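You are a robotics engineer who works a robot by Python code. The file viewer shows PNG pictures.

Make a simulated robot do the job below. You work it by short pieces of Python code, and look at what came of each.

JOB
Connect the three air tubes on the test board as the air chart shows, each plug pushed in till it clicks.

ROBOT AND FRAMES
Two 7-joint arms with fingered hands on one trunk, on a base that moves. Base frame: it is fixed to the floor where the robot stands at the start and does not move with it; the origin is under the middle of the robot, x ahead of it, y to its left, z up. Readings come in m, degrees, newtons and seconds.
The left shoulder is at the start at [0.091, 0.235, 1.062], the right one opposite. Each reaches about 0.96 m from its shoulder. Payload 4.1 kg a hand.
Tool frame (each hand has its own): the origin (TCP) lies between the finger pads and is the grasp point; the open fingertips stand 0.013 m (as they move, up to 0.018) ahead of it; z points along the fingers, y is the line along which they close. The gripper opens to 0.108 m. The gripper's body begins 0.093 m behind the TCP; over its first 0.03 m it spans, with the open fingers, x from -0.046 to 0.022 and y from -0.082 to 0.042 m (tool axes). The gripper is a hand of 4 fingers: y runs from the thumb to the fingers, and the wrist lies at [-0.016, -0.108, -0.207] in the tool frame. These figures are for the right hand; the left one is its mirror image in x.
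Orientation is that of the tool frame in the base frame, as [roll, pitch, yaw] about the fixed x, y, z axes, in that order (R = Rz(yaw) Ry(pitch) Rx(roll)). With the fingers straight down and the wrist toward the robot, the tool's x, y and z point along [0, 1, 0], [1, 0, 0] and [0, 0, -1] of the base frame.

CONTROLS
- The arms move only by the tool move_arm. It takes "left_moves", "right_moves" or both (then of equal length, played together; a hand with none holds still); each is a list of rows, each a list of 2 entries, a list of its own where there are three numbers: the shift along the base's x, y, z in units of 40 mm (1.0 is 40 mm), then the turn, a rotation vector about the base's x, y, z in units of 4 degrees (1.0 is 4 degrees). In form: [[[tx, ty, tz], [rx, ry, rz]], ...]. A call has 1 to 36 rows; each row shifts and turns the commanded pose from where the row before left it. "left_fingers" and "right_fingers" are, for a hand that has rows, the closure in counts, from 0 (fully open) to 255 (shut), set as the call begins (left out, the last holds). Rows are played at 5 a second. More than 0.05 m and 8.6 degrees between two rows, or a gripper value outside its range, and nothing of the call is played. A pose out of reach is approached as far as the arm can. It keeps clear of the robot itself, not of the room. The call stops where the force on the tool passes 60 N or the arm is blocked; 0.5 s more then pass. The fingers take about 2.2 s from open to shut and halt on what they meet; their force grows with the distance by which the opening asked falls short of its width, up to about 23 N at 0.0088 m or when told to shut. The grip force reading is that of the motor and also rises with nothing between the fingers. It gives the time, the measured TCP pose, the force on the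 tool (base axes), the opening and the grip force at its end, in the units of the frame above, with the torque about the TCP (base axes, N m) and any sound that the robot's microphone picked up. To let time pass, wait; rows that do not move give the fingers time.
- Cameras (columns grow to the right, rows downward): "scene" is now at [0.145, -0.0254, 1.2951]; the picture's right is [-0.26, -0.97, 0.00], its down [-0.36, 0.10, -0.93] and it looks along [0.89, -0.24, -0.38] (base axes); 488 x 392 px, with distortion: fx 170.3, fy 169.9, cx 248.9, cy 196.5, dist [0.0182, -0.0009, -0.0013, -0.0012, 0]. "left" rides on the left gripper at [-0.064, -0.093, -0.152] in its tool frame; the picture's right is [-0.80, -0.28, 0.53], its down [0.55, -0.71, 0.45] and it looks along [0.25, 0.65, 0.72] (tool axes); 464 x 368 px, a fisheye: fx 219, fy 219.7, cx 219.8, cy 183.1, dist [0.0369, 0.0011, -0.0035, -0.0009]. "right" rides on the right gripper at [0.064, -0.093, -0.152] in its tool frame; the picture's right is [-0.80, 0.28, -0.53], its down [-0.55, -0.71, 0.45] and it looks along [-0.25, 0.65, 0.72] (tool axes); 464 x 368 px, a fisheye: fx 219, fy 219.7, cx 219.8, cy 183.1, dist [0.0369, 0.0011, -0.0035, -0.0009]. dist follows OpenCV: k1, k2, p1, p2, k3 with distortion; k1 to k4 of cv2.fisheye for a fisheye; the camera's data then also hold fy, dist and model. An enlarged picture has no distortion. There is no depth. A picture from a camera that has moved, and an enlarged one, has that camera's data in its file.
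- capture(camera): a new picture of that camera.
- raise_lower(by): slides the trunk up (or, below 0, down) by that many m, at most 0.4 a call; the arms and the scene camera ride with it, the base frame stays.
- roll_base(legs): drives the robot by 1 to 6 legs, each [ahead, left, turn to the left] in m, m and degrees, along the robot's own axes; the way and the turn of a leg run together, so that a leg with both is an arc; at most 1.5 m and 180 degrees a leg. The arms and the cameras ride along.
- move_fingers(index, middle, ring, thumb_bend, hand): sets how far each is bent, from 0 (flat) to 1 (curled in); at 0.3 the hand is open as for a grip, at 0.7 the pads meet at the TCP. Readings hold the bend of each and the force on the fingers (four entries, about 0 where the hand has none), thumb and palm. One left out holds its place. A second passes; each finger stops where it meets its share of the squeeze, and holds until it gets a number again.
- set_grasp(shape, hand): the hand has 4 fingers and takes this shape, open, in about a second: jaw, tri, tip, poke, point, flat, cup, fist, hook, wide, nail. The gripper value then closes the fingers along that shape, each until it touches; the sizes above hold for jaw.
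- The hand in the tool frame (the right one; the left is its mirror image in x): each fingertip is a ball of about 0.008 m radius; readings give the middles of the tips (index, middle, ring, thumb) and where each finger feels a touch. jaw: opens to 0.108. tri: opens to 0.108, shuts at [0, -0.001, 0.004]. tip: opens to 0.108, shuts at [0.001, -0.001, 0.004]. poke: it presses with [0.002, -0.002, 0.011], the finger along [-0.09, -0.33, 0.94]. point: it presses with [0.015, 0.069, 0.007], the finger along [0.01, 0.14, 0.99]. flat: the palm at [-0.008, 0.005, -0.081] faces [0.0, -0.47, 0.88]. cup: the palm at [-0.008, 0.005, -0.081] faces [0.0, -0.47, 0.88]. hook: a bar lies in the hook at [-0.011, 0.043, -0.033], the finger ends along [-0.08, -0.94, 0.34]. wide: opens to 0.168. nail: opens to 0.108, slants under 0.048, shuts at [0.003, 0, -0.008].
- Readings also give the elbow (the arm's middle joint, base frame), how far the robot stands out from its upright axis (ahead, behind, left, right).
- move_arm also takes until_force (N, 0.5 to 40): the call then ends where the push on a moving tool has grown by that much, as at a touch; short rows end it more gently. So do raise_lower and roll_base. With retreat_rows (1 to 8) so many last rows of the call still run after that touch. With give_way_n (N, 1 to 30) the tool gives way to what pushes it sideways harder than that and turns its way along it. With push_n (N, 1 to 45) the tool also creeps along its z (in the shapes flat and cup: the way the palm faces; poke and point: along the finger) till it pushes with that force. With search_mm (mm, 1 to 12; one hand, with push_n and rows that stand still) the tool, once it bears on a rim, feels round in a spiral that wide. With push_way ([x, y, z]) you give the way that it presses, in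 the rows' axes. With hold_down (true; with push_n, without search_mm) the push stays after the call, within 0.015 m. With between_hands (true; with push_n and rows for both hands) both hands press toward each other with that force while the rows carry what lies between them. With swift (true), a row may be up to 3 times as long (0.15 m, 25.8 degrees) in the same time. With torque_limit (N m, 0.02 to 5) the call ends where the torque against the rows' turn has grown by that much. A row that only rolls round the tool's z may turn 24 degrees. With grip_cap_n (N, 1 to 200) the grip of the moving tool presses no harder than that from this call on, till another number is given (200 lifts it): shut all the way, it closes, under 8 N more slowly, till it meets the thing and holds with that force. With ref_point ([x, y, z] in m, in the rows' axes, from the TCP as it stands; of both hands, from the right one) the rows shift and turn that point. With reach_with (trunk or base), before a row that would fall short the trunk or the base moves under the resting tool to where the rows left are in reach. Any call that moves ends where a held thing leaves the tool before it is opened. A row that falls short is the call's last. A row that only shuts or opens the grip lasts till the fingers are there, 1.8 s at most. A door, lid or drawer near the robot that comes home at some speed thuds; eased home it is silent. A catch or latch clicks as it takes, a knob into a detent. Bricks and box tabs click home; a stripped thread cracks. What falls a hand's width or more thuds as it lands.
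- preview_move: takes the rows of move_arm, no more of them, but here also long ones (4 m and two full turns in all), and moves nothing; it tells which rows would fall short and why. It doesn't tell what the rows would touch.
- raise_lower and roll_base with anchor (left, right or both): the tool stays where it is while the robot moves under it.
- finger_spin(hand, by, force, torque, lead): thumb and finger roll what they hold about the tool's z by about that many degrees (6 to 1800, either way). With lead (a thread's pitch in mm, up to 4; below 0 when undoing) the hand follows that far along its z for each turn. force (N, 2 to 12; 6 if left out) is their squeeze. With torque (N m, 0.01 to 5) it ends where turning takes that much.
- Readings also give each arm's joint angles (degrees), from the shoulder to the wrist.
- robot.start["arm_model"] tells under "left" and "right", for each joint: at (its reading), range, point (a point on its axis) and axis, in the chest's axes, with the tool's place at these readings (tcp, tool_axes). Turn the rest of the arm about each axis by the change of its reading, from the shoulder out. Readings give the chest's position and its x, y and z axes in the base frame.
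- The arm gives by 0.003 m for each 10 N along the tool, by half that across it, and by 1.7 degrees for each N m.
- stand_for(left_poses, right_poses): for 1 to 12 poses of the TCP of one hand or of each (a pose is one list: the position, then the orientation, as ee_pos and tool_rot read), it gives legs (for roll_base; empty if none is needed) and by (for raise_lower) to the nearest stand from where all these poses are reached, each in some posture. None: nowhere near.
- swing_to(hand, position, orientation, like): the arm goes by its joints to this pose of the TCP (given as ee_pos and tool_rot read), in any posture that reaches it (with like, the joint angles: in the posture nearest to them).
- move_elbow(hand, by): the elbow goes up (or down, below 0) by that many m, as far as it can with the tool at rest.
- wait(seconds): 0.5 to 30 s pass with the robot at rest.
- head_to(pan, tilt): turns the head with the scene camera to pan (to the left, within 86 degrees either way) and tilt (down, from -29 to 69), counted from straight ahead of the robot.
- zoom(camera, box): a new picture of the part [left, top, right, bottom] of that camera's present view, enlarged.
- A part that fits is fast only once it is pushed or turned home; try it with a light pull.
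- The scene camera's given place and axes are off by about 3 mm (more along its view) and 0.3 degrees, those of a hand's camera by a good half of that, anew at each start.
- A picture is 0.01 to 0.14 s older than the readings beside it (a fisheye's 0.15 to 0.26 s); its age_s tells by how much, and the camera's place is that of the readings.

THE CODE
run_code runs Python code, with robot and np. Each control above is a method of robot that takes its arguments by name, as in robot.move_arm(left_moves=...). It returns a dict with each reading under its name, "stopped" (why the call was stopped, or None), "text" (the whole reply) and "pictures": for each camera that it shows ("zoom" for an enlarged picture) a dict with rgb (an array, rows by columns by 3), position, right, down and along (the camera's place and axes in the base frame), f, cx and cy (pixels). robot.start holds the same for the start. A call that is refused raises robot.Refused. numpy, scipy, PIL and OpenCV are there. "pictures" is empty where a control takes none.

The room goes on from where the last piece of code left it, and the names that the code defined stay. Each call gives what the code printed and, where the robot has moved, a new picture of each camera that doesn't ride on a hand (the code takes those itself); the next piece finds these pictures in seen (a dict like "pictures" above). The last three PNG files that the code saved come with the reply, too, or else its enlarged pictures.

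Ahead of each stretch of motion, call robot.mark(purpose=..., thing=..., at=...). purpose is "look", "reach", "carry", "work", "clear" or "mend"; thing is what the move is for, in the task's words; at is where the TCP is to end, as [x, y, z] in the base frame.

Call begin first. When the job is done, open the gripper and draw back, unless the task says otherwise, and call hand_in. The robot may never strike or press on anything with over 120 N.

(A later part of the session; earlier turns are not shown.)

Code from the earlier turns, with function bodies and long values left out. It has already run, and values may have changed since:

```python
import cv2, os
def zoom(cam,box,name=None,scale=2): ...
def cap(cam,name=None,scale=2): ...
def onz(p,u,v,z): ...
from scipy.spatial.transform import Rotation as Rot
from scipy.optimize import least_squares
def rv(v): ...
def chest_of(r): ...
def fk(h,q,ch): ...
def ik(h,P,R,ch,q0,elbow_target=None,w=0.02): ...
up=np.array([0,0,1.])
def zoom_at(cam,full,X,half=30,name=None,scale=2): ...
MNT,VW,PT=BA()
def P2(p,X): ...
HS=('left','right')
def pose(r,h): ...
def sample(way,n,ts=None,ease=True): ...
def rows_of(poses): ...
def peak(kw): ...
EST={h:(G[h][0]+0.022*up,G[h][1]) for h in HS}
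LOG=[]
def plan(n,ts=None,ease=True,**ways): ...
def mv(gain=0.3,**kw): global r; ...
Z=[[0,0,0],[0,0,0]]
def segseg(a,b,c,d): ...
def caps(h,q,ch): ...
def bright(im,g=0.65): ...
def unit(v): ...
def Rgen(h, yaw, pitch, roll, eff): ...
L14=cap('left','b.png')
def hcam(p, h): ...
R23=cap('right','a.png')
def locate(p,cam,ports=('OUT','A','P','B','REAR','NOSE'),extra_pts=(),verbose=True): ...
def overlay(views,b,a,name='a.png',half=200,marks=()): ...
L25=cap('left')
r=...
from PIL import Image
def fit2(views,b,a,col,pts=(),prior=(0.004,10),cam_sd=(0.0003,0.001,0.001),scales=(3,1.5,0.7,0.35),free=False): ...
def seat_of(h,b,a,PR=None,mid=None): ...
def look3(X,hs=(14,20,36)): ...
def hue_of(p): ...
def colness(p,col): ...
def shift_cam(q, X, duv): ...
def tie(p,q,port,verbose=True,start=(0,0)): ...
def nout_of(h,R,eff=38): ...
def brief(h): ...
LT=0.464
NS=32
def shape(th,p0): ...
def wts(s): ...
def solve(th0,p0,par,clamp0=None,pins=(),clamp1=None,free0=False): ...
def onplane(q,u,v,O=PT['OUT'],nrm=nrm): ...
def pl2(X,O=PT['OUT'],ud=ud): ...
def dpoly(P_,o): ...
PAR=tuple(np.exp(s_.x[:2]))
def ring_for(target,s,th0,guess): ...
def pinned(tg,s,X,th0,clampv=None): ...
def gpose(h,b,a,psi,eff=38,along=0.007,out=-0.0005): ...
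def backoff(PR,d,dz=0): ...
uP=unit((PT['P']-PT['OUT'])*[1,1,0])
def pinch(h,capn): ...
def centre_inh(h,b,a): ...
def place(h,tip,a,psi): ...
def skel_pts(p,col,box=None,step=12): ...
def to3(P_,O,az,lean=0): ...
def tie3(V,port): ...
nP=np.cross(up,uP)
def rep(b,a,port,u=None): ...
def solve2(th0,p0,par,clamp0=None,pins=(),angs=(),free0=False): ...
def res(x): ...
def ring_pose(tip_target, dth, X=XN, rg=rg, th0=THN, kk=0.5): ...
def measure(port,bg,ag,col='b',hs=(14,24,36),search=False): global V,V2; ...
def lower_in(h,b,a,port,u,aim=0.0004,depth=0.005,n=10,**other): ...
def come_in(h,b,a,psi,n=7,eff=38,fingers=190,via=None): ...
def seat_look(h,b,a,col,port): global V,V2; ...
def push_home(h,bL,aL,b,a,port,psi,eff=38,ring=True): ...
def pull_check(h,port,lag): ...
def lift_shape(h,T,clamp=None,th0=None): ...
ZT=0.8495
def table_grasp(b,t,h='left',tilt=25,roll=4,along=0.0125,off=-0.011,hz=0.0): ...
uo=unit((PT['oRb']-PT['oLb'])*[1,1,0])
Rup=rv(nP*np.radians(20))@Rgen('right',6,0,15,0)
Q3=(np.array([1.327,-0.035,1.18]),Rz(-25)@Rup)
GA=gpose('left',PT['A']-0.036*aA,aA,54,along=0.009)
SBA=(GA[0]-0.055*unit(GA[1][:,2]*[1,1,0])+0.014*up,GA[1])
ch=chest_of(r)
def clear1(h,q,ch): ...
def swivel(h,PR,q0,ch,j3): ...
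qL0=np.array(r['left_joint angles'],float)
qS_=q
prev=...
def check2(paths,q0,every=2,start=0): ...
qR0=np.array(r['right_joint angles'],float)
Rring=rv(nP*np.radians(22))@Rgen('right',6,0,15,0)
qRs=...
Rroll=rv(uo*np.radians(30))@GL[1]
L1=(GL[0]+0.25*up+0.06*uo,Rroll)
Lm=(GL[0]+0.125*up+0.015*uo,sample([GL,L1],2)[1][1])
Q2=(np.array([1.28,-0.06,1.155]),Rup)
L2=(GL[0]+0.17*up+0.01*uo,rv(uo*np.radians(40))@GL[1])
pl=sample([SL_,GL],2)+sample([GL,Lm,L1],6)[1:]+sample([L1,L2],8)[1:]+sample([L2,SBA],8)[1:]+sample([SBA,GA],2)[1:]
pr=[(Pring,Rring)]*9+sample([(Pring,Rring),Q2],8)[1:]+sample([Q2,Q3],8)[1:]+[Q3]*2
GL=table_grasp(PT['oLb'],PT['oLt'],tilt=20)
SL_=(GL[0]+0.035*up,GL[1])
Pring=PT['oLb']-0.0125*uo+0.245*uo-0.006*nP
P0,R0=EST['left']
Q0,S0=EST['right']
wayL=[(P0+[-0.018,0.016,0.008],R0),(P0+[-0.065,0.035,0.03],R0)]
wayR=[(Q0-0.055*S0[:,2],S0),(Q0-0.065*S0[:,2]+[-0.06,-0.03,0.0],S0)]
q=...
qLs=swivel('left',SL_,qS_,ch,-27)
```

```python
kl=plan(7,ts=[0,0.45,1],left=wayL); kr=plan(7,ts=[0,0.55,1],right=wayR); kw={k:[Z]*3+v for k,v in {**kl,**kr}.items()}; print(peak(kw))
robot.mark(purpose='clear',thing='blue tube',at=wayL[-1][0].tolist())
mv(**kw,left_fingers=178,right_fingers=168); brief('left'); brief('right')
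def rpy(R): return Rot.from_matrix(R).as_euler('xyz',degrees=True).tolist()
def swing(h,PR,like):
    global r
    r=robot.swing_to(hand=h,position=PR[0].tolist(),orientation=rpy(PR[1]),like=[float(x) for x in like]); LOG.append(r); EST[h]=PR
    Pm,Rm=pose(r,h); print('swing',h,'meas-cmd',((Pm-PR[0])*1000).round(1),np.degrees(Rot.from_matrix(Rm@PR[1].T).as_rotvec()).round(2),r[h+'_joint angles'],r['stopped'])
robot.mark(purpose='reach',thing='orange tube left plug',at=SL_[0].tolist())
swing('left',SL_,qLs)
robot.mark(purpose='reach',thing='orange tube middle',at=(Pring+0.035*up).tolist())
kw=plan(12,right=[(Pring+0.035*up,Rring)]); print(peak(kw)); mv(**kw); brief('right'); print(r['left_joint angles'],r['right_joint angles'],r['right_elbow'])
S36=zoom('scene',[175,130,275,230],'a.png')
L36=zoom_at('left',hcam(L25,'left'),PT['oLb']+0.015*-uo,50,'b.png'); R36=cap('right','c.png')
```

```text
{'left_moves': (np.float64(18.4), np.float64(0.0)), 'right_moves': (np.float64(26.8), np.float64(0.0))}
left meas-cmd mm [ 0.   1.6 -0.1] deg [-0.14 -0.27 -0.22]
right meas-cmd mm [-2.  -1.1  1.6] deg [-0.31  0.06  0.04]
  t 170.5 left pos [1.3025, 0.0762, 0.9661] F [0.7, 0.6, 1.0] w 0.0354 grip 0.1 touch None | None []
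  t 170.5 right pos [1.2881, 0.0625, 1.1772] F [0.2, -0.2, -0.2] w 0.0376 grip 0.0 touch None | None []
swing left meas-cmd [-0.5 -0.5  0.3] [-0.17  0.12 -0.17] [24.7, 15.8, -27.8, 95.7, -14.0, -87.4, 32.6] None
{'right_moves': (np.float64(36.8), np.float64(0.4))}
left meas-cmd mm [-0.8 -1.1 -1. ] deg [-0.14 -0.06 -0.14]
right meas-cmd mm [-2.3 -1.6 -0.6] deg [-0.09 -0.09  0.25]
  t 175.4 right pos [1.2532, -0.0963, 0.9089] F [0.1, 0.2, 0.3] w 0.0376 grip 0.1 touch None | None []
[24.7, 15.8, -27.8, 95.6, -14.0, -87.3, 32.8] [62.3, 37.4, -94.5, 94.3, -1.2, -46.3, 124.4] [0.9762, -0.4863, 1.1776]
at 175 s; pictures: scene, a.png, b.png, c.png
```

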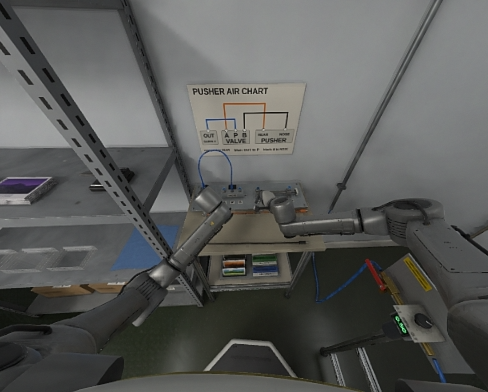

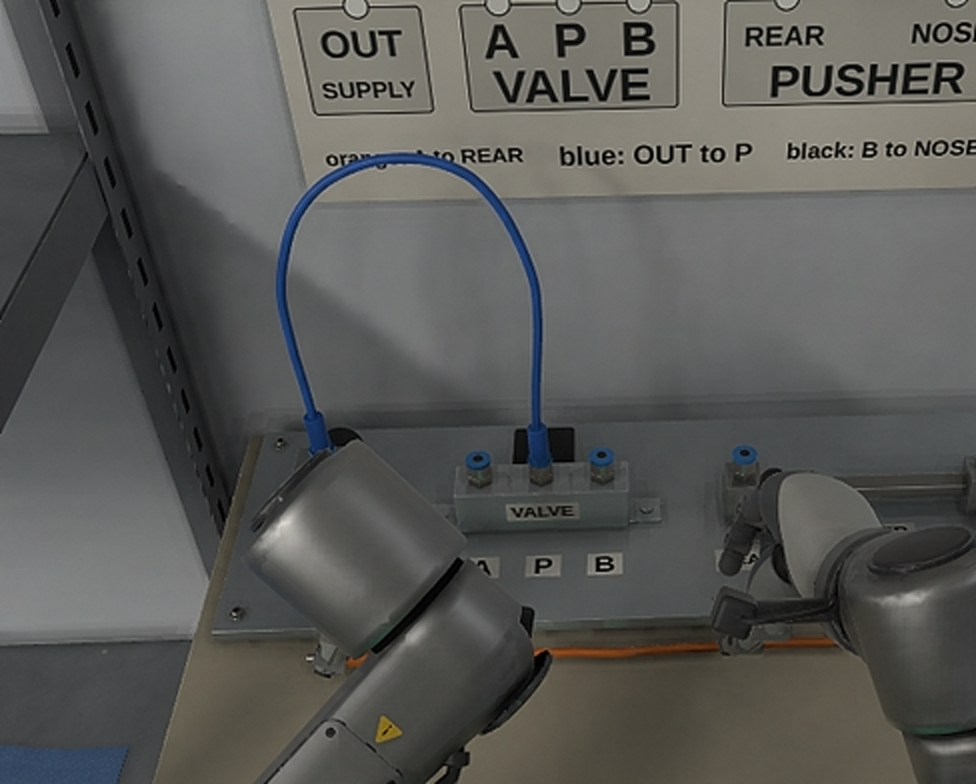

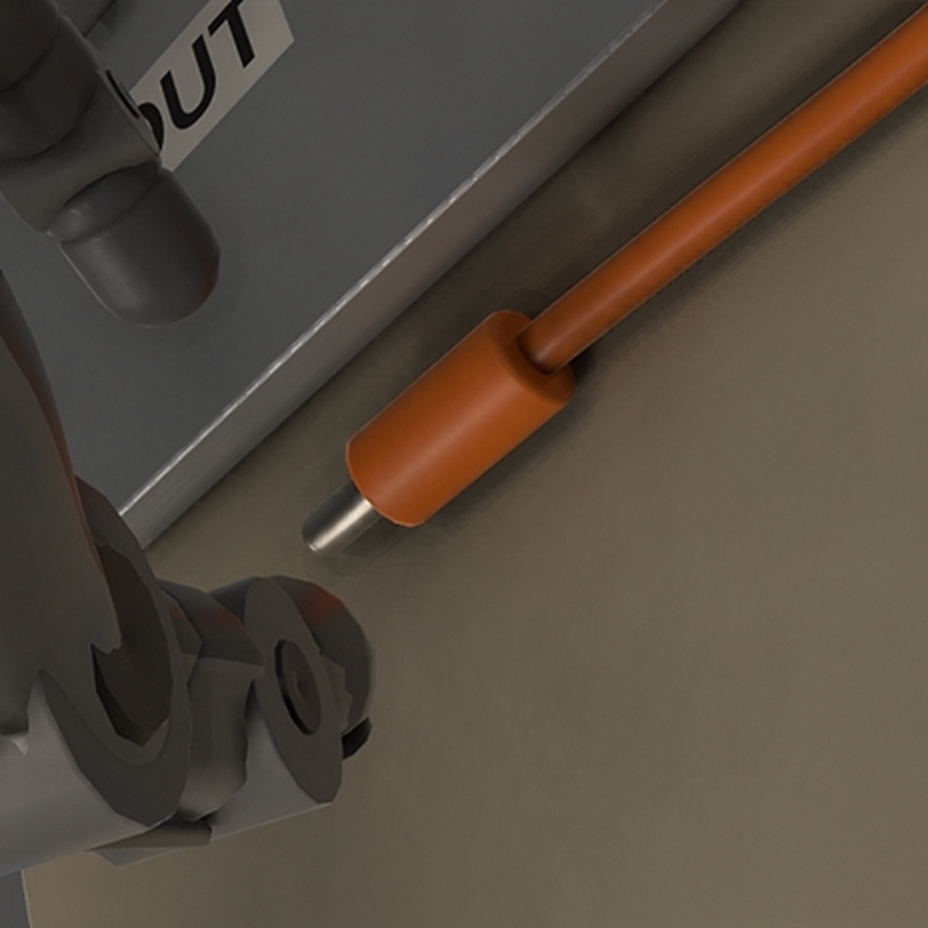

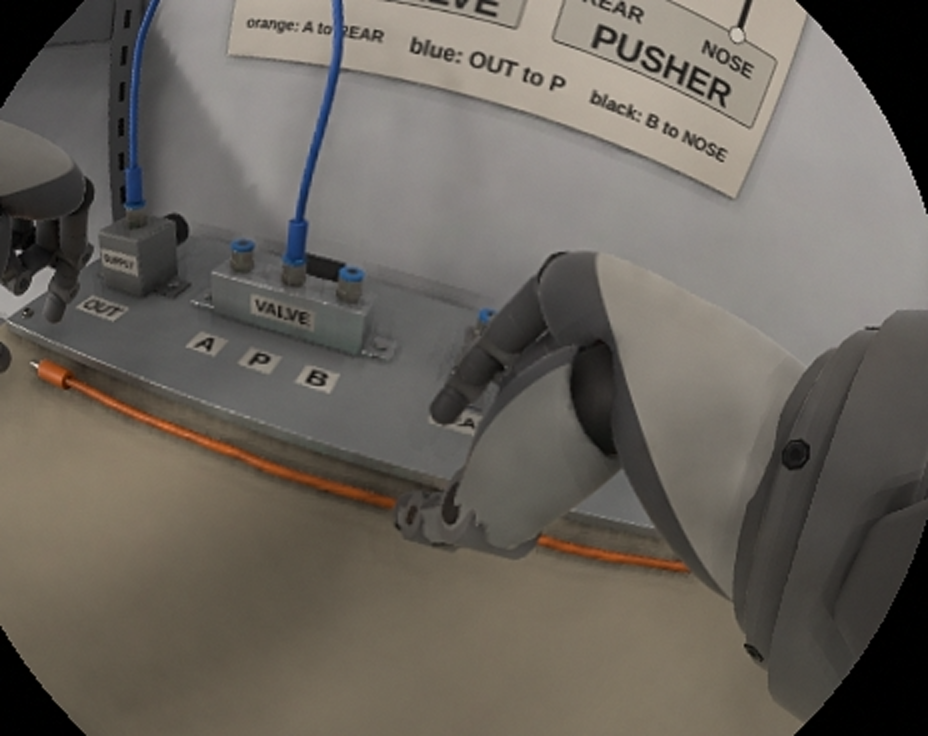

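```python
qL36=hcam(L36,'left'); R36z=zoom_at('right',hcam(R23,'right'),PT['oLb']-0.015*uo,16)
ao=unit(PT['oLt']-PT['oLb'])
V=[(L36,qL36),(R36z,hcam(R36z,'right'))]
b,a=fit2(V,PT['oLb'],ao,'o',prior=(0.004,5),cam_sd=(0.0001,0.002),scales=(3,2,1.2,0.7,0.35)); print(b,a,PT['oLb'],ao)
overlay(V,b,a,'a.png',230)
for uv in ((145,547),(400,300),(700,35)): print('edge foot',onz(qL36,(uv[0]-.5)/2,(uv[1]-.5)/2,b[2]-0.0065))
for uv in ((122,515),(385,260),(660,3)): print('edge top',onz(qL36,(uv[0]-.5)/2,(uv[1]-.5)/2,b[2]+0.003))
print(r['left_fingertips'],r['right_fingertips'])
for h in HS: P,R=EST[h]; print(h,[(P+R@np.array(t)).round(4) for t in r[h+'_fingertips']])
# blue arch: how far out of the row's plane
qS36=locate(S36,'scene'); qR36=hcam(R36,'right')
OB=[(qS36,skel_pts(S36,'b',(250,140,560,405),20)),(qR36,skel_pts(R36,'b',(110,0,360,160),20))]
thc,Pc=solve(np.r_[np.pi/2,np.linspace(1.6,-1.6,NS),-np.pi/2],np.array([0,-0.015]),PAR,clamp0=np.pi/2,clamp1=-np.pi/2,pins=[(LT,np.array([0.1452,0.0109]))])
def res(x):
    hh=np.clip(Pc[:,1]-0.02,0,1)/0.2; X=to3(Pc,PT['OUT'],5.7)+np.outer(hh**1.5,nP)*x[0]+np.outer(hh**1.5,uP)*x[1]+np.outer(hh,up)*x[2]; res.X=X
    return np.concatenate([dpoly(np.array([P2(q,y) for y in X]),o) for q,o in OB])
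s_=least_squares(res,[0,0,0],x_scale=0.01,diff_step=None); print('blue apex toward wall, along row, up',s_.x,np.sqrt((s_.fun**2).mean())); res(s_.x); BLUE=res.X
```

```text
fit2 inliers [70, 95] rms mm [0.14, 0.12] cam offs [-0.   0.   4.5 -2.2]
[1.2373 0.1354 0.8564] [-0.1478  0.986   0.0765] [1.2389 0.1373 0.8554] [-0.1248  0.9917  0.0304]
edge foot [1.2524 0.2145 0.8499]
edge foot [1.2596 0.157  0.8499]
edge foot [1.2635 0.1042 0.8499]
edge top [1.2522 0.2071 0.8594]
edge top [1.2586 0.1498 0.8594]
edge top [1.263  0.1023 0.8594]
[[0.0001, 0.0249, 0.004], [0.0095, -0.0052, -0.0507], [0.0269, -0.0077, -0.0606], [0.0015, -0.0246, 0.0034]] [[-0.0001, 0.0263, 0.0044], [-0.0092, -0.0035, -0.0514], [-0.0267, -0.0079, -0.0593], [-0.0019, -0.0271, 0.0032]]
left [array([1.2502, 0.1517, 0.8952]), array([1.2178, 0.1378, 0.9476]), array([1.2127, 0.1502, 0.9626]), array([1.201 , 0.1467, 0.8928])]
right [array([ 1.2813, -0.0934,  0.9117]), array([ 1.241 , -0.1236,  0.951 ]), array([ 1.2367, -0.1428,  0.9505]), array([ 1.2294, -0.0959,  0.8992])]
scene ['A', 'B', 'REAR'] res [ 0.1 -0.2  0.   0.2 -0.1  0.1] corr [ 0.   0.   0.  -0.1  0.1  0.1]
blue apex toward wall, along row, up [ 0.0158 -0.0029 -0.0035] 3.0853892513830856
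at 175 s; pictures: a.png
```

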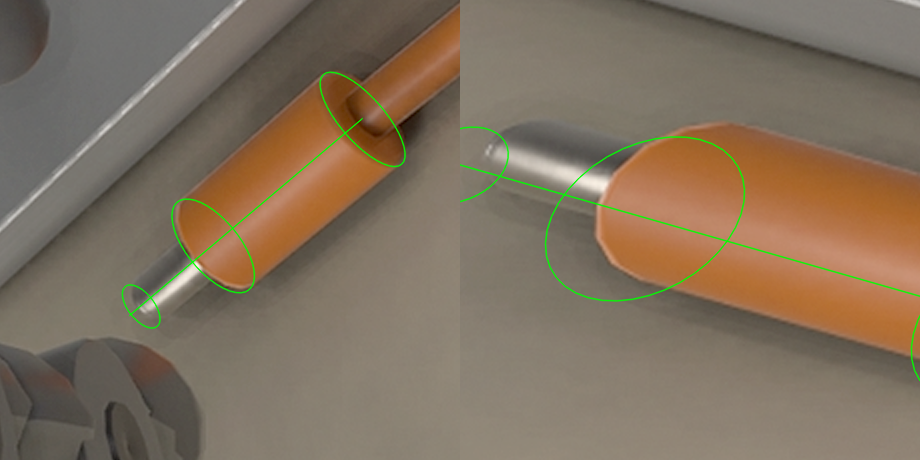

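```python
steps=np.array([10,10,7,4,2,2,2])/1000; fr=np.array([.4,.4,.2,0,0,0,0])
kw={'left_moves':[[[-0.002*f/0.04,-0.0003*f/0.04,-s/0.04],[0,0,0]] for s,f in zip(steps,fr)],'right_moves':[[[0.002*f/0.04,0,-0.034*f/0.04],[0,0,0]] for f in (.3,.3,.25,.15,0,0,0)]}
robot.mark(purpose='reach',thing='orange tube left plug',at=GL[0].tolist())
mv(**kw,until_force=2); brief('left'); brief('right')
for h in HS: P,R=pose(r,h); print(h,[(P+R@np.array(t)).round(4) for t in r[h+'_fingertips']][::3])
zt=min((pose(r,'left')[0]+pose(r,'left')[1]@np.array(t))[2] for t in r['left_fingertips'])
if zt<0.8615:
    pinch('left',6)
    P,R=pose(r,'left'); print([(P+R@np.array(t)).round(4) for t in r['left_fingertips']][::3])
L37=zoom('left',[170,165,300,295],'a.png'); R37=zoom_at('right',hcam(R23,'right'),EST['left'][0],24,'b.png')
```

```text
left meas-cmd mm [-0.3 -0.8  3.6] deg [-0.13  0.14 -0.03]
right meas-cmd mm [-0.5 -0.9 -0. ] deg [0.02 0.13 0.25]
  t 177.8 left pos [1.2232, 0.1461, 0.8638] F [0.9, 0.2, 1.3] w 0.0353 grip 0.0 touch [None, None, None, [-0.0024, -0.0272, 0.0129]] | stopped in row 7 (left hand): the force on the tool changed by as much as was asked; the commanded pose now lies on the row's line, as far along as the tool got []
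  t 177.8 right pos [1.2563, -0.0961, 0.8753] F [0.7, 0.0, 0.4] w 0.0376 grip 0.1 touch None | stopped in row 7 (left hand): the force on the tool changed by as much as was asked; the commanded pose now lies on the row's line, as far along as the tool got []
left [array([1.2479, 0.1506, 0.8618]), array([1.1987, 0.1456, 0.8595])]
right [array([ 1.2828, -0.0942,  0.8776]), array([ 1.2309, -0.0969,  0.8652])]
left meas-cmd mm [0.  0.4 0.1] deg [ 0.03 -0.19 -0.07]
right meas-cmd mm [-0.2 -0.4  0.4] deg [ 0.  0. -0.]
  t 180.7 left pos [1.2232, 0.1465, 0.8639] F [-0.5, -1.6, 3.8] w 0.0075 grip 6.2 touch [[-0.002, 0.0044, 0.006], None, None, [-0.0012, -0.0074, 0.0061]] | None []
[array([1.233 , 0.1482, 0.8615]), array([1.2107, 0.1462, 0.8598])]
at 181 s; pictures: scene, a.png, b.png
```

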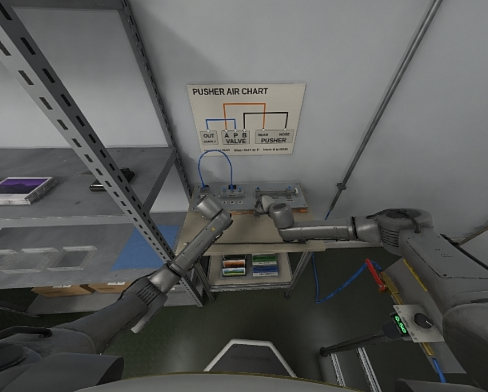

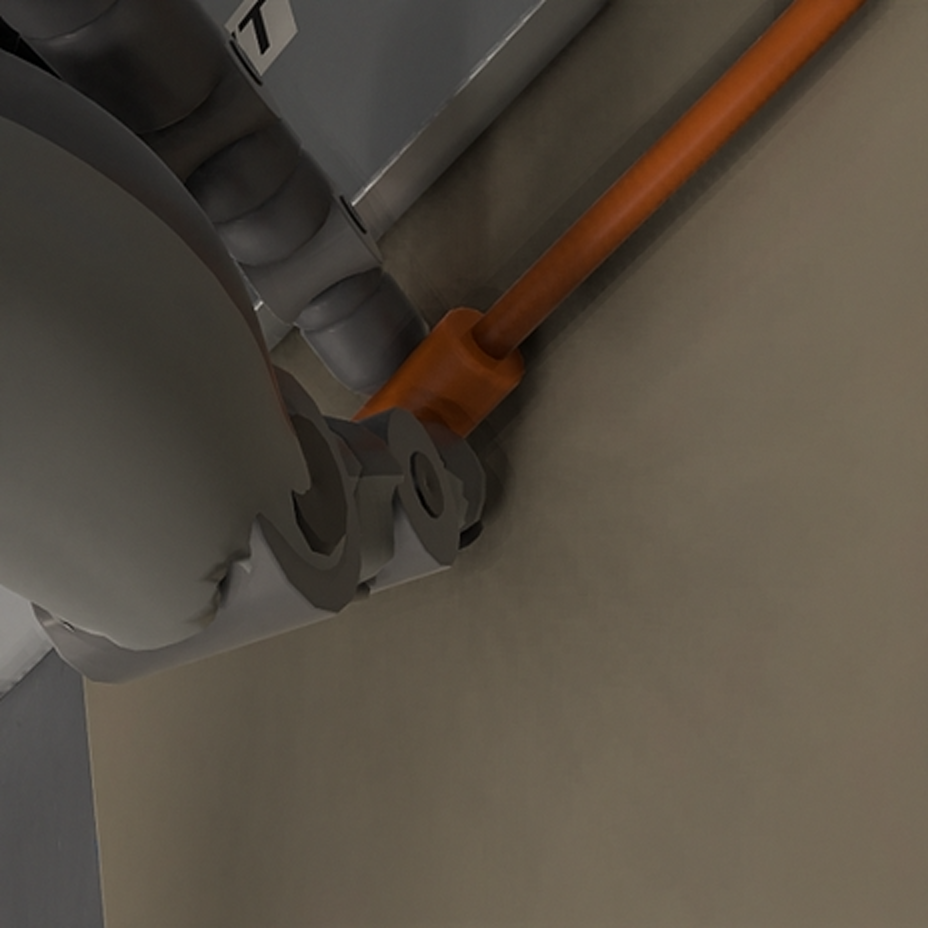

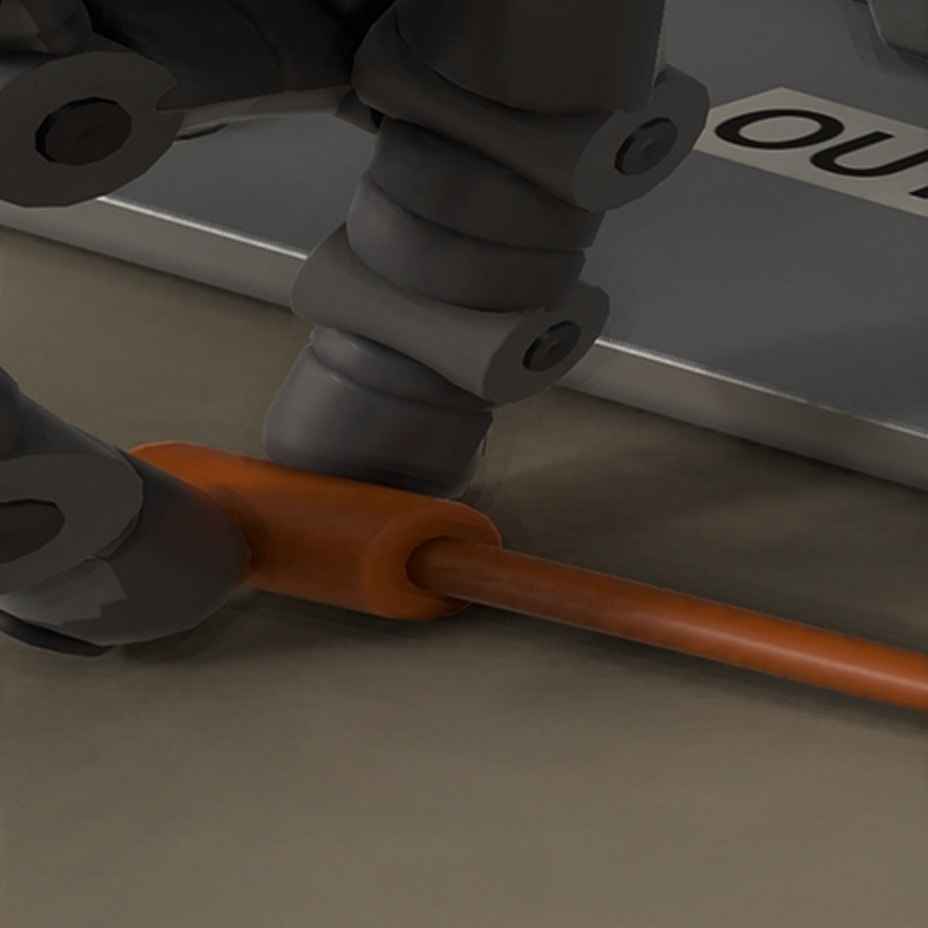

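```python
P0,R0=EST['left']; Q0,S0=EST['right']
thumb=P0+R0@np.array(r['left_fingertips'][3]); Qr=rv(uo*np.radians(-5)); Pa=thumb+Qr@(P0-thumb)-0.0005*up; Ra=Qr@R0
print('index drop mm',((Pa+Ra@np.array(r['left_fingertips'][0]))-(P0+R0@np.array(r['left_fingertips'][0])))[2]*1000)
ul=unit((Q0-P0)*[1,1,0])
L1=(Pa+0.25*up+0.07*ul+0.003*nP,rv(uo*np.radians(32))@Ra); Lm=(Pa+0.125*up+0.018*ul,sample([(Pa,Ra),L1],2)[1][1])
lift=sample([(Pa,Ra),Lm,L1],6,None,False)
rows=rows_of(sample([(P0,R0),(Pa,Ra)],2))+[Z]*2+rows_of(lift)
kw1={'left_moves':rows,'right_moves':[Z]*len(rows)}; print(peak(kw1))
Rup=rv(nP*np.radians(6))@Rgen('right',6,0,15,0); Q2=(np.array([1.275,-0.07,1.16]),Rup); L2=(Pa+0.19*up+0.03*ul,rv(uo*np.radians(42))@Ra)
robot.mark(purpose='carry',thing='orange tube, lift its left plug',at=L1[0].tolist())
mv(gain=0,**kw1,right_fingers=200); t1=r['t']; held=r['stopped'] is None and r['left_gripper_width']>0.002
if held:
    kw={k:[Z]*2+v for k,v in plan(10,left=[L2],right=[Q2]).items()}
    robot.mark(purpose='carry',thing='orange tube by its middle',at=Q2[0].tolist())
    mv(**kw,right_fingers=255)
    if r['stopped'] and EST['right'][0][2]<1.14:
        brief('left'); mv(**plan(max(3,int(np.linalg.norm(Q2[0]-EST['right'][0])/0.028)+1),right=[Q2]))
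for e in LOG[-3:]: print(e['t'],e['left_ee_pos'],e['left_gripper_width'],e.get('left_touch'),e['right_ee_pos'],e['right_gripper_width'],e['stopped'],[l for l in e['text'].split('\n') if 'heard' in l])
if held:
    robot.mark(purpose='clear',thing='orange tube left plug',at=backoff(EST['left'],0.04)[0].tolist())
    mv(left_moves=[Z]+plan(4,left=[(backoff(EST['left'],0.035)[0]+[0,0.03,0],EST['left'][1])])['left_moves'],left_fingers=170); brief('left')
S38=zoom('scene',[175,110,305,240],'a.png'); R38=cap('right','b.png'); L38=cap('left','c.png')
```

```text
index drop mm -2.4544672458609584
{'left_moves': (np.float64(47.0), np.float64(5.3)), 'right_moves': (np.float64(0.0), np.float64(0.0))}
left meas-cmd mm [  -9.9   62.1 -178.5] deg [-2.1  22.76 -0.26]
right meas-cmd mm [ 0.5  0.4 -0.2] deg [ 0.  0. -0.]
177.8 [1.2232, 0.1461, 0.8638] 0.0353 [None, None, None, [-0.0024, -0.0272, 0.0129]] [1.2563, -0.0961, 0.8753] 0.0376 stopped in row 7 (left hand): the force on the tool changed by as much as was asked; the commanded pose now lies on the row's line, as far along as the tool got []
180.7 [1.2232, 0.1465, 0.8639] 0.0075 [[-0.002, 0.0044, 0.006], None, None, [-0.0012, -0.0074, 0.0061]] [1.2561, -0.0965, 0.8757] 0.0376 None []
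182.6 [1.2261, 0.1392, 0.9337] 0.0001 None [1.2568, -0.0957, 0.8751] 0.0264 stopped in row 8 (left hand): the held thing left the tool; the commanded pose is now the measured one []
at 183 s; pictures: scene, a.png, b.png, c.png
```

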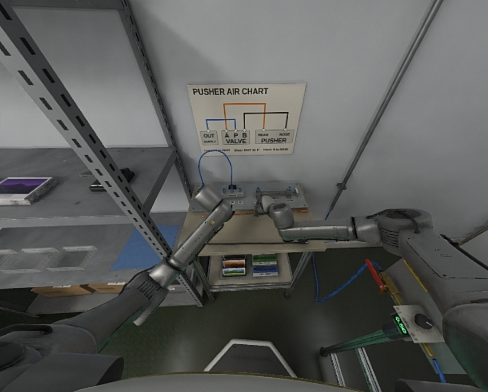

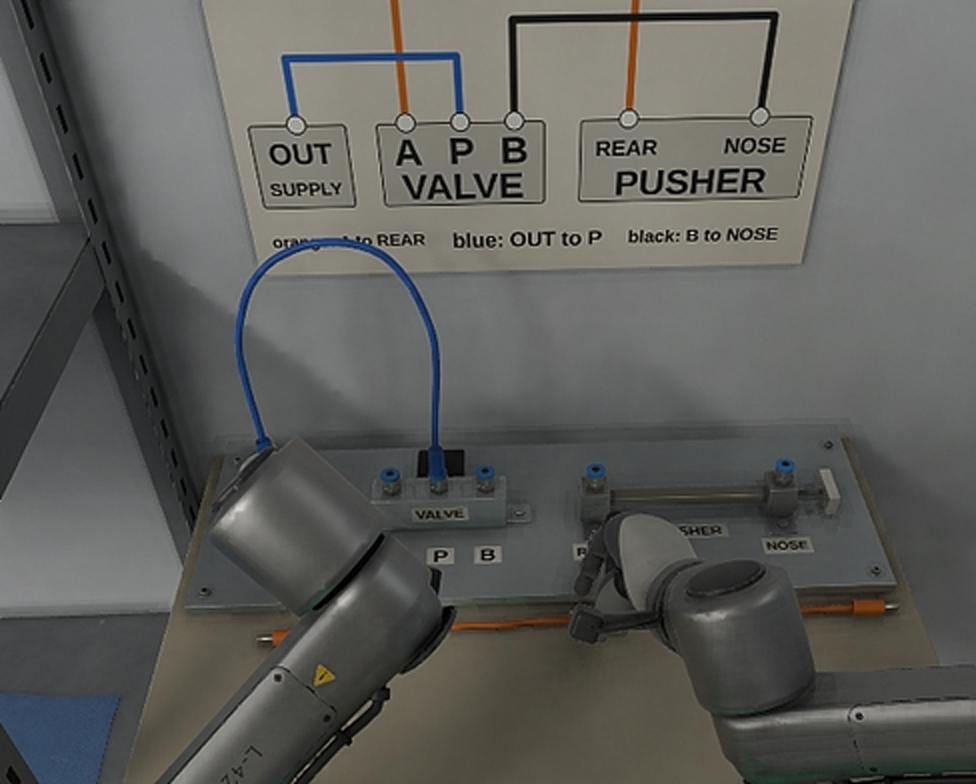

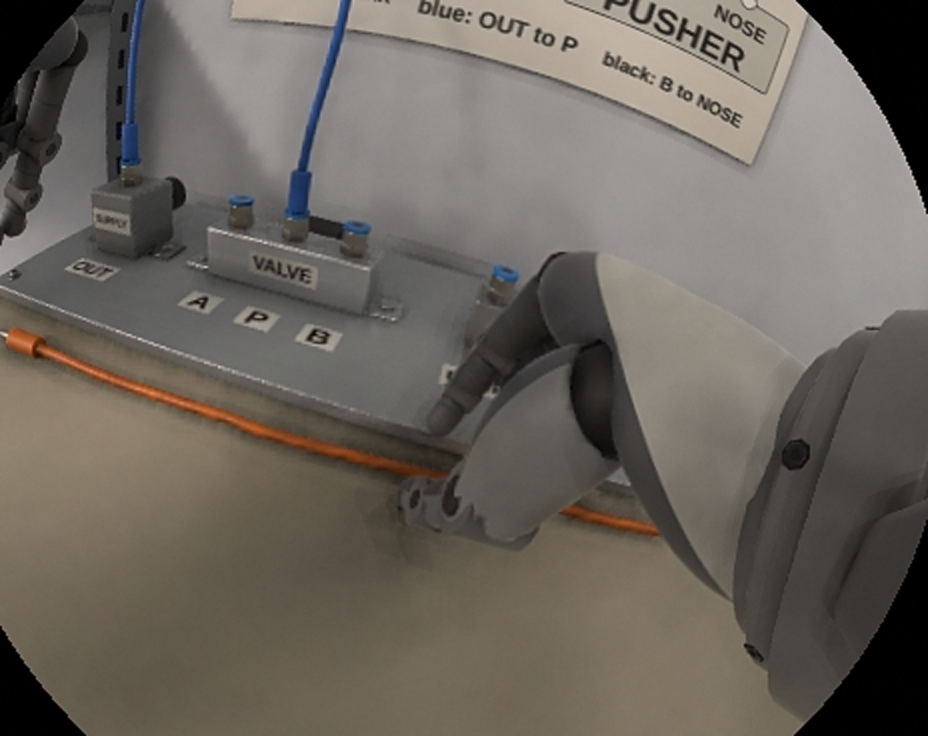

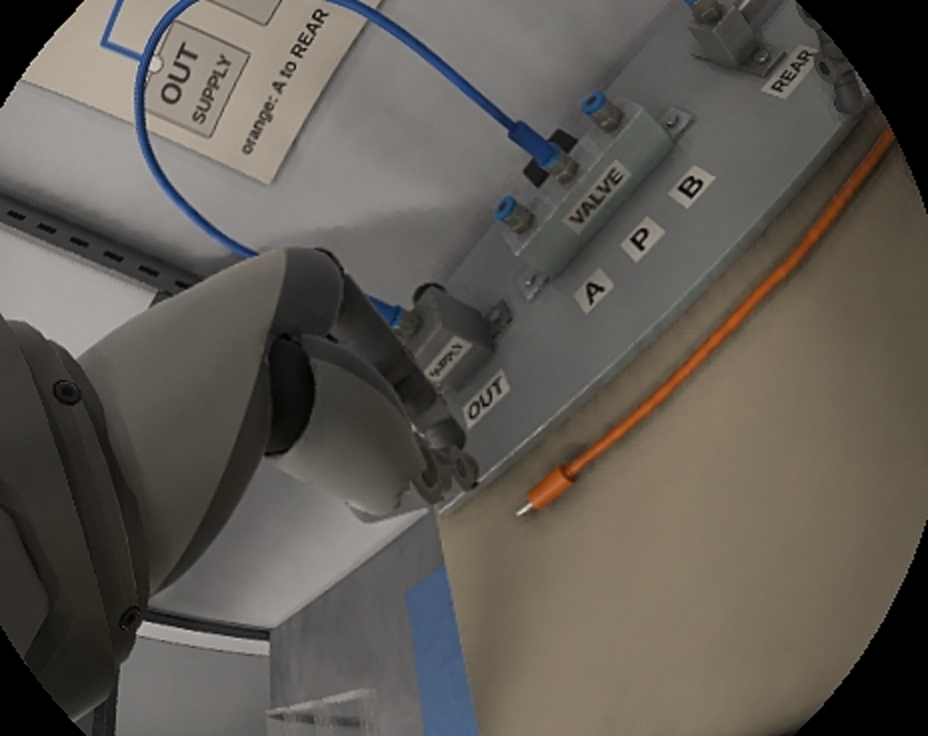

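```python
for e in LOG[4:9]: print(e['t'],e['left_shape'],e['left_fingertips'],e['left_bend'],e['left_gripper_width'],'|',e['right_shape'],e['right_fingertips'][::3],e['right_gripper_width'])
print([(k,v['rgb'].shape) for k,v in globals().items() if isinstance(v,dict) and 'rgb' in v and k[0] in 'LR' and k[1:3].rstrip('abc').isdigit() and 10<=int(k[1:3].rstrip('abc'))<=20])
print(LOG[-1]['text'])
Lz=zoom('left',[205,205,265,265],'a.png')
```

```text
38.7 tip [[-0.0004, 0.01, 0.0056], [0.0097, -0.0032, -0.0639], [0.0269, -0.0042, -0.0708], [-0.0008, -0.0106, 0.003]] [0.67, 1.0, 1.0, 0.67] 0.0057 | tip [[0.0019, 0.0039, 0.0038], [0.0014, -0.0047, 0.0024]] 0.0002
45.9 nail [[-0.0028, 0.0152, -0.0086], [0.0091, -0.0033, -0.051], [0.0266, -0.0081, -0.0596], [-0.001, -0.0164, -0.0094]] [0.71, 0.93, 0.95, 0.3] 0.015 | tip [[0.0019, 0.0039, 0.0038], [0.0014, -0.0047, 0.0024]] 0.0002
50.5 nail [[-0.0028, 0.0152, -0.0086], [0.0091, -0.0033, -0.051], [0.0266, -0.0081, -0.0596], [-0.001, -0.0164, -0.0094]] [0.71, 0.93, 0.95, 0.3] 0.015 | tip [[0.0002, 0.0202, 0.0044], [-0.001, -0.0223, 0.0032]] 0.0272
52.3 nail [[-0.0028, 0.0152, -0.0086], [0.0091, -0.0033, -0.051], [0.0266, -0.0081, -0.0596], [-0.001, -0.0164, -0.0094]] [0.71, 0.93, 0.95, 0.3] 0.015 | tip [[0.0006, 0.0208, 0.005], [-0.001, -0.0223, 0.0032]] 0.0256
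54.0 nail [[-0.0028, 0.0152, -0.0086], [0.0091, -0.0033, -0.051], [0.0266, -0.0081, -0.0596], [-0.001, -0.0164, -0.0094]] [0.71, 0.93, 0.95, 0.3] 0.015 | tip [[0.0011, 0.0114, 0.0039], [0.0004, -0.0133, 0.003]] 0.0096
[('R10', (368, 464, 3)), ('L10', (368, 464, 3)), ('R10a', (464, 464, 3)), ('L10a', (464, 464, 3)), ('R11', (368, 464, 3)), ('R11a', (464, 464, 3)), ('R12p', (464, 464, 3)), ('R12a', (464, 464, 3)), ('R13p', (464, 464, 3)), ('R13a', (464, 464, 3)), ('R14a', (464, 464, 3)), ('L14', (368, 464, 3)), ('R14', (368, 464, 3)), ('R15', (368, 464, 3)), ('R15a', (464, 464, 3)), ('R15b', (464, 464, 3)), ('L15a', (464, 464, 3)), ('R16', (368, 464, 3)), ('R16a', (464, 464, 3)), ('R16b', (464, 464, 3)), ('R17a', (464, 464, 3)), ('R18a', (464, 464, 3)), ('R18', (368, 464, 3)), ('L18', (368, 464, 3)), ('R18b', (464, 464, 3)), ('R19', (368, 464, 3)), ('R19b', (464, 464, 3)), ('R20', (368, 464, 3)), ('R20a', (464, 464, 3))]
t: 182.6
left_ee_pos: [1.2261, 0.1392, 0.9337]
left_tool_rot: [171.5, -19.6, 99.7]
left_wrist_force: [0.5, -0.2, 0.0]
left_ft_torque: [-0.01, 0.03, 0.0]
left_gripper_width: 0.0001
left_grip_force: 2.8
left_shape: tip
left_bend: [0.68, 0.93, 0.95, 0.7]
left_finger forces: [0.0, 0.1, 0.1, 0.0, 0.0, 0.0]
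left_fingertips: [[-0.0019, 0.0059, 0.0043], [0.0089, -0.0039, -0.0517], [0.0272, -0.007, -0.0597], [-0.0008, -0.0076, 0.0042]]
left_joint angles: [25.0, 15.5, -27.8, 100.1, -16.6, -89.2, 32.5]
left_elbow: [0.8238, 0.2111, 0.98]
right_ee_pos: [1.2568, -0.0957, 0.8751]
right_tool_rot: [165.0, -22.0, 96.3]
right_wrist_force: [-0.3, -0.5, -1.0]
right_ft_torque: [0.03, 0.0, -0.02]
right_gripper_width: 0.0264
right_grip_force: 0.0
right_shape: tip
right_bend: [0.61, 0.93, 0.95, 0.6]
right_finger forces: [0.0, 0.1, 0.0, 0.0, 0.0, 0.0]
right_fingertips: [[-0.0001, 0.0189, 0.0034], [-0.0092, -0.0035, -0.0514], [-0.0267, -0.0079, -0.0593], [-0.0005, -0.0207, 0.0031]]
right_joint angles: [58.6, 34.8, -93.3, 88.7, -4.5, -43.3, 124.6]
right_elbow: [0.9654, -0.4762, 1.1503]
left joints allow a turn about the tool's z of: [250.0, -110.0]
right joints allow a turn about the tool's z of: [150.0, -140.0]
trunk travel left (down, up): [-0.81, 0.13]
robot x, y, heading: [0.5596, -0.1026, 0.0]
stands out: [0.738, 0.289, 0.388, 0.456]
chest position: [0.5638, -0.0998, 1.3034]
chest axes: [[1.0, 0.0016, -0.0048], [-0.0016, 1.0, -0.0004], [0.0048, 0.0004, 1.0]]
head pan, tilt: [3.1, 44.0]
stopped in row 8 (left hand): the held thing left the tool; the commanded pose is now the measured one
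at 183 s; pictures: a.png
```

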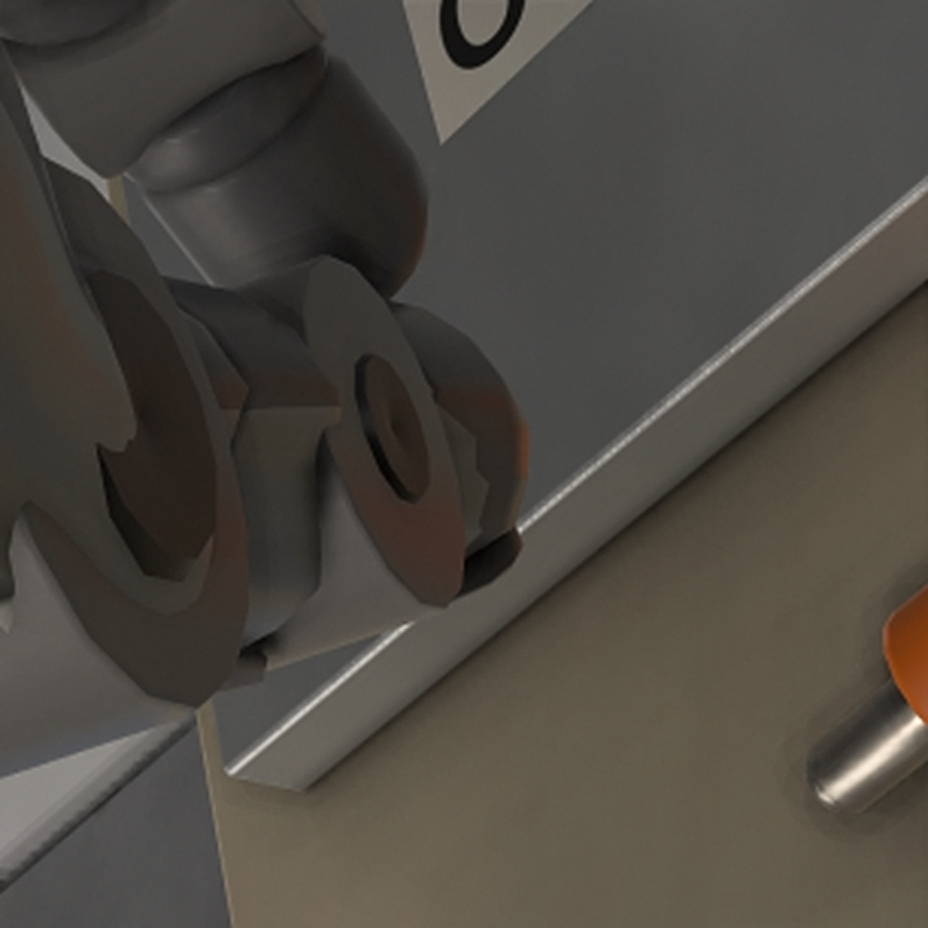

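```python
for k in ('L10','L10a','L14','L15a','L18','R10','R10a','R11a','R14a'):
    p=globals()[k]; print(k,p['position'],p['f'])
ims=[cv2.resize(bright(globals()[k]['rgb']),(700,700),interpolation=cv2.INTER_CUBIC) for k in ('L10a','L15a')]
Image.fromarray(np.hstack(ims)).save('a.png')
Image.fromarray(cv2.resize(bright(L14['rgb'][180:290,170:280]),(880,880),interpolation=cv2.INTER_CUBIC)).save('b.png')
ims=[cv2.resize(bright(globals()[k]['rgb']),(700,700),interpolation=cv2.INTER_CUBIC) for k in ('R10a','R14a')]
Image.fromarray(np.hstack(ims)).save('c.png')
```

```text
L10 [1.226  0.1577 1.1074] 219.0
L10a [1.226  0.1577 1.1074] 958.2
L14 [1.2266 0.1595 1.1062] 219.0
L15a [1.2266 0.1595 1.1061] 281.3
L18 [1.2267 0.1593 1.1061] 219.0
R10 [ 1.2341 -0.0851  1.1435] 219.0
R10a [ 1.2341 -0.0851  1.1435] 1081.9
R11a [1.3043 0.003  1.0228] 929.4
R14a [ 1.1661 -0.0253  1.1301] 997.4
at 183 s; pictures: a.png, b.png, c.png
```

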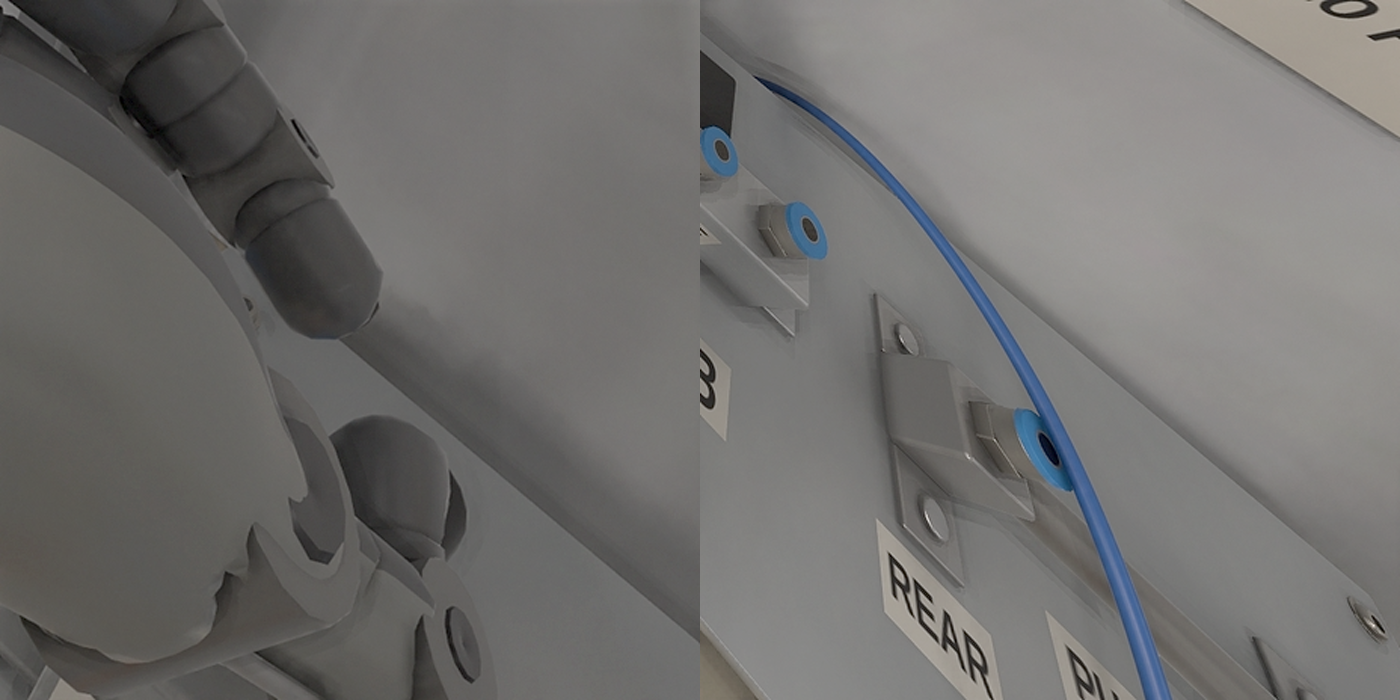

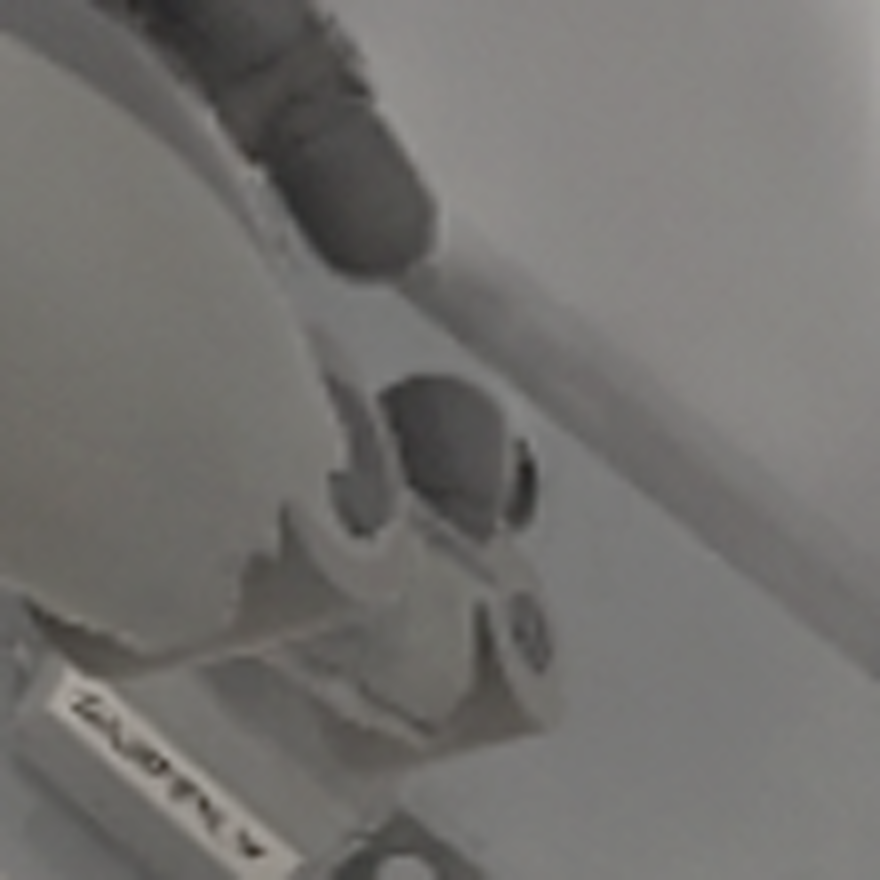

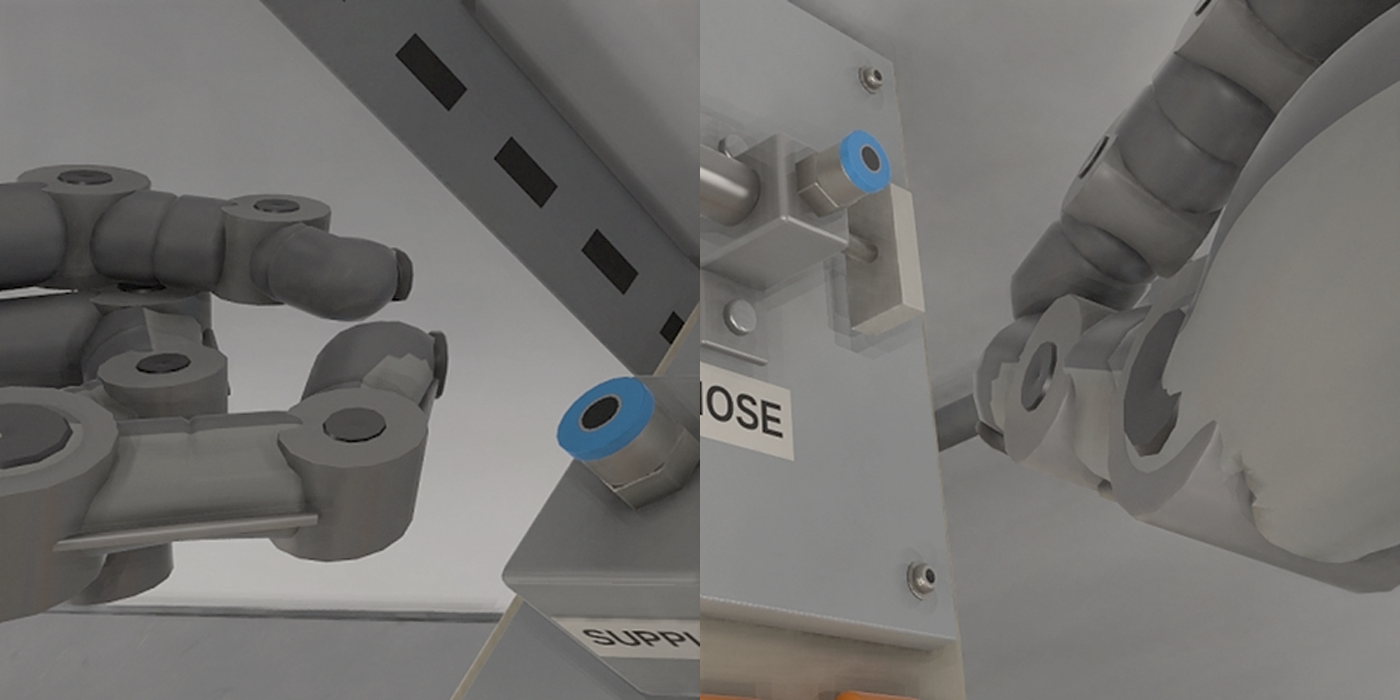

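```python
def table_plug(h,bg,ag,col,half=45):
    cam=h; p=zoom_at(cam,hcam(L25 if h=='left' else R23,h),bg+0.015*ag,half); q=hcam(p,h); V=[(p,q)]
    b,a=fit2(V,bg,ag,col,prior=(0.01,4),cam_sd=(0.0001,),scales=(8,5,3,2,1.2,0.7,0.35))
    m=b+0.0125*a; o=q['position']; m2=o+(m-o)*(0.8562-o[2])/(m[2]-o[2]); print('fit mid',m,'on table',m2,'axis',a)
    overlay(V,b,a,'a.png',300); a2=unit(a*[1,1,0]); return m2-0.0125*a2,a2
bo,ao=table_plug('left',np.array([1.2235,0.135,0.856]),unit(np.array([-0.14,0.99,0.03])),'o')
MIDN={'left':np.array([-0.0019,-0.0006,-0.009]),'right':np.array([0.0019,-0.0006,-0.009])}
def nail_pose(h,b,a,hz):
    yaw=np.degrees(np.arctan2(-a[0],a[1])) if h=='left' else np.degrees(np.arctan2(a[0],-a[1]))
    R=Rgen(h,yaw,0,0,0); g=b+0.0125*a; g[2]=ZT+0.009+hz; return g-R@MIDN[h],R
GN=nail_pose('left',bo,ao,0); SN_=nail_pose('left',bo,ao,0.02); print(GN[0])
ch=chest_of(r); q0={h:r[h+'_joint angles'] for h in HS}
ul=unit((EST['right'][0]-GN[0])*[1,1,0])
L1=(GN[0]+0.25*up+0.07*ul+0.003*nP,rv(uo*np.radians(35))@GN[1]); Lm=(GN[0]+0.125*up+0.018*ul,sample([GN,L1],2)[1][1])
L2=(GN[0]+0.19*up+0.03*ul,rv(uo*np.radians(42))@GN[1])
pl=sample([EST['left'],SN_],2)+sample([SN_,GN],2)[1:]+sample([GN,Lm,L1],6)[1:]+sample([L1,L2],6)[1:]
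pr=[EST['right']]*11+sample([EST['right'],Q2],6)[1:]
q=check2({'left':pl,'right':pr},q0,2)
```

```text
fit2 inliers [92] rms mm [0.15] cam offs [ 0. -0.]
fit mid [1.2236 0.1421 0.8633] on table [1.2274 0.1472 0.8562] axis [-0.1814  0.9816  0.0605]
[1.2276 0.1492 0.8495]
2 arms 0.091 wrist-cam | L 0.063 wrist-shelf | R 0.055 upper-plate [ 22.  14. -17.  95.   0. -80.  34.] [ 58.  35. -93.  88.  -4. -42. 125.]
4 arms 0.089 wrist-cam | L 0.065 wrist-shelf | R 0.055 upper-plate [ 21.  14. -18.  93.  -0. -77.  35.] [ 58.  35. -93.  88.  -4. -42. 125.]
6 arms 0.097 wrist-cam | L 0.074 wrist-shelf | R 0.055 upper-plate [ 19.  14. -18. 103.  -6. -77.  36.] [ 58.  35. -93.  88.  -4. -42. 125.]
8 arms 0.114 wrist-cam | L 0.099 wrist-post | R 0.055 upper-plate [ 21.  13. -20. 114. -16. -77.  38.] [ 58.  35. -93.  88.  -4. -42. 125.]
10 arms 0.104 wrist-wrist | L 0.127 upper-post | R 0.055 upper-plate [ 25.  12. -24. 117. -23. -77.  42.] [ 58.  35. -93.  88.  -4. -42. 125.]
12 arms 0.065 cam-cam | L 0.123 wrist-post | R 0.113 upper-pole [ 22.  13. -24. 116. -25. -72.  44.] [ 68.  37. -95.  97.   7. -51. 119.]
14 arms 0.086 cam-cam | L 0.106 wrist-post | R 0.179 upper-pole [ 16.  15. -24. 115. -29. -63.  47.] [ 85.  40. -94. 106.  27. -61. 110.]
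16 arms 0.166 cam-cam | L 0.096 wrist-post | R 0.213 upper-pole [ 13.  15. -23. 113. -32. -57.  50.] [ 94.  40. -93. 107.  39. -65. 103.]
at 183 s; pictures: a.png
```

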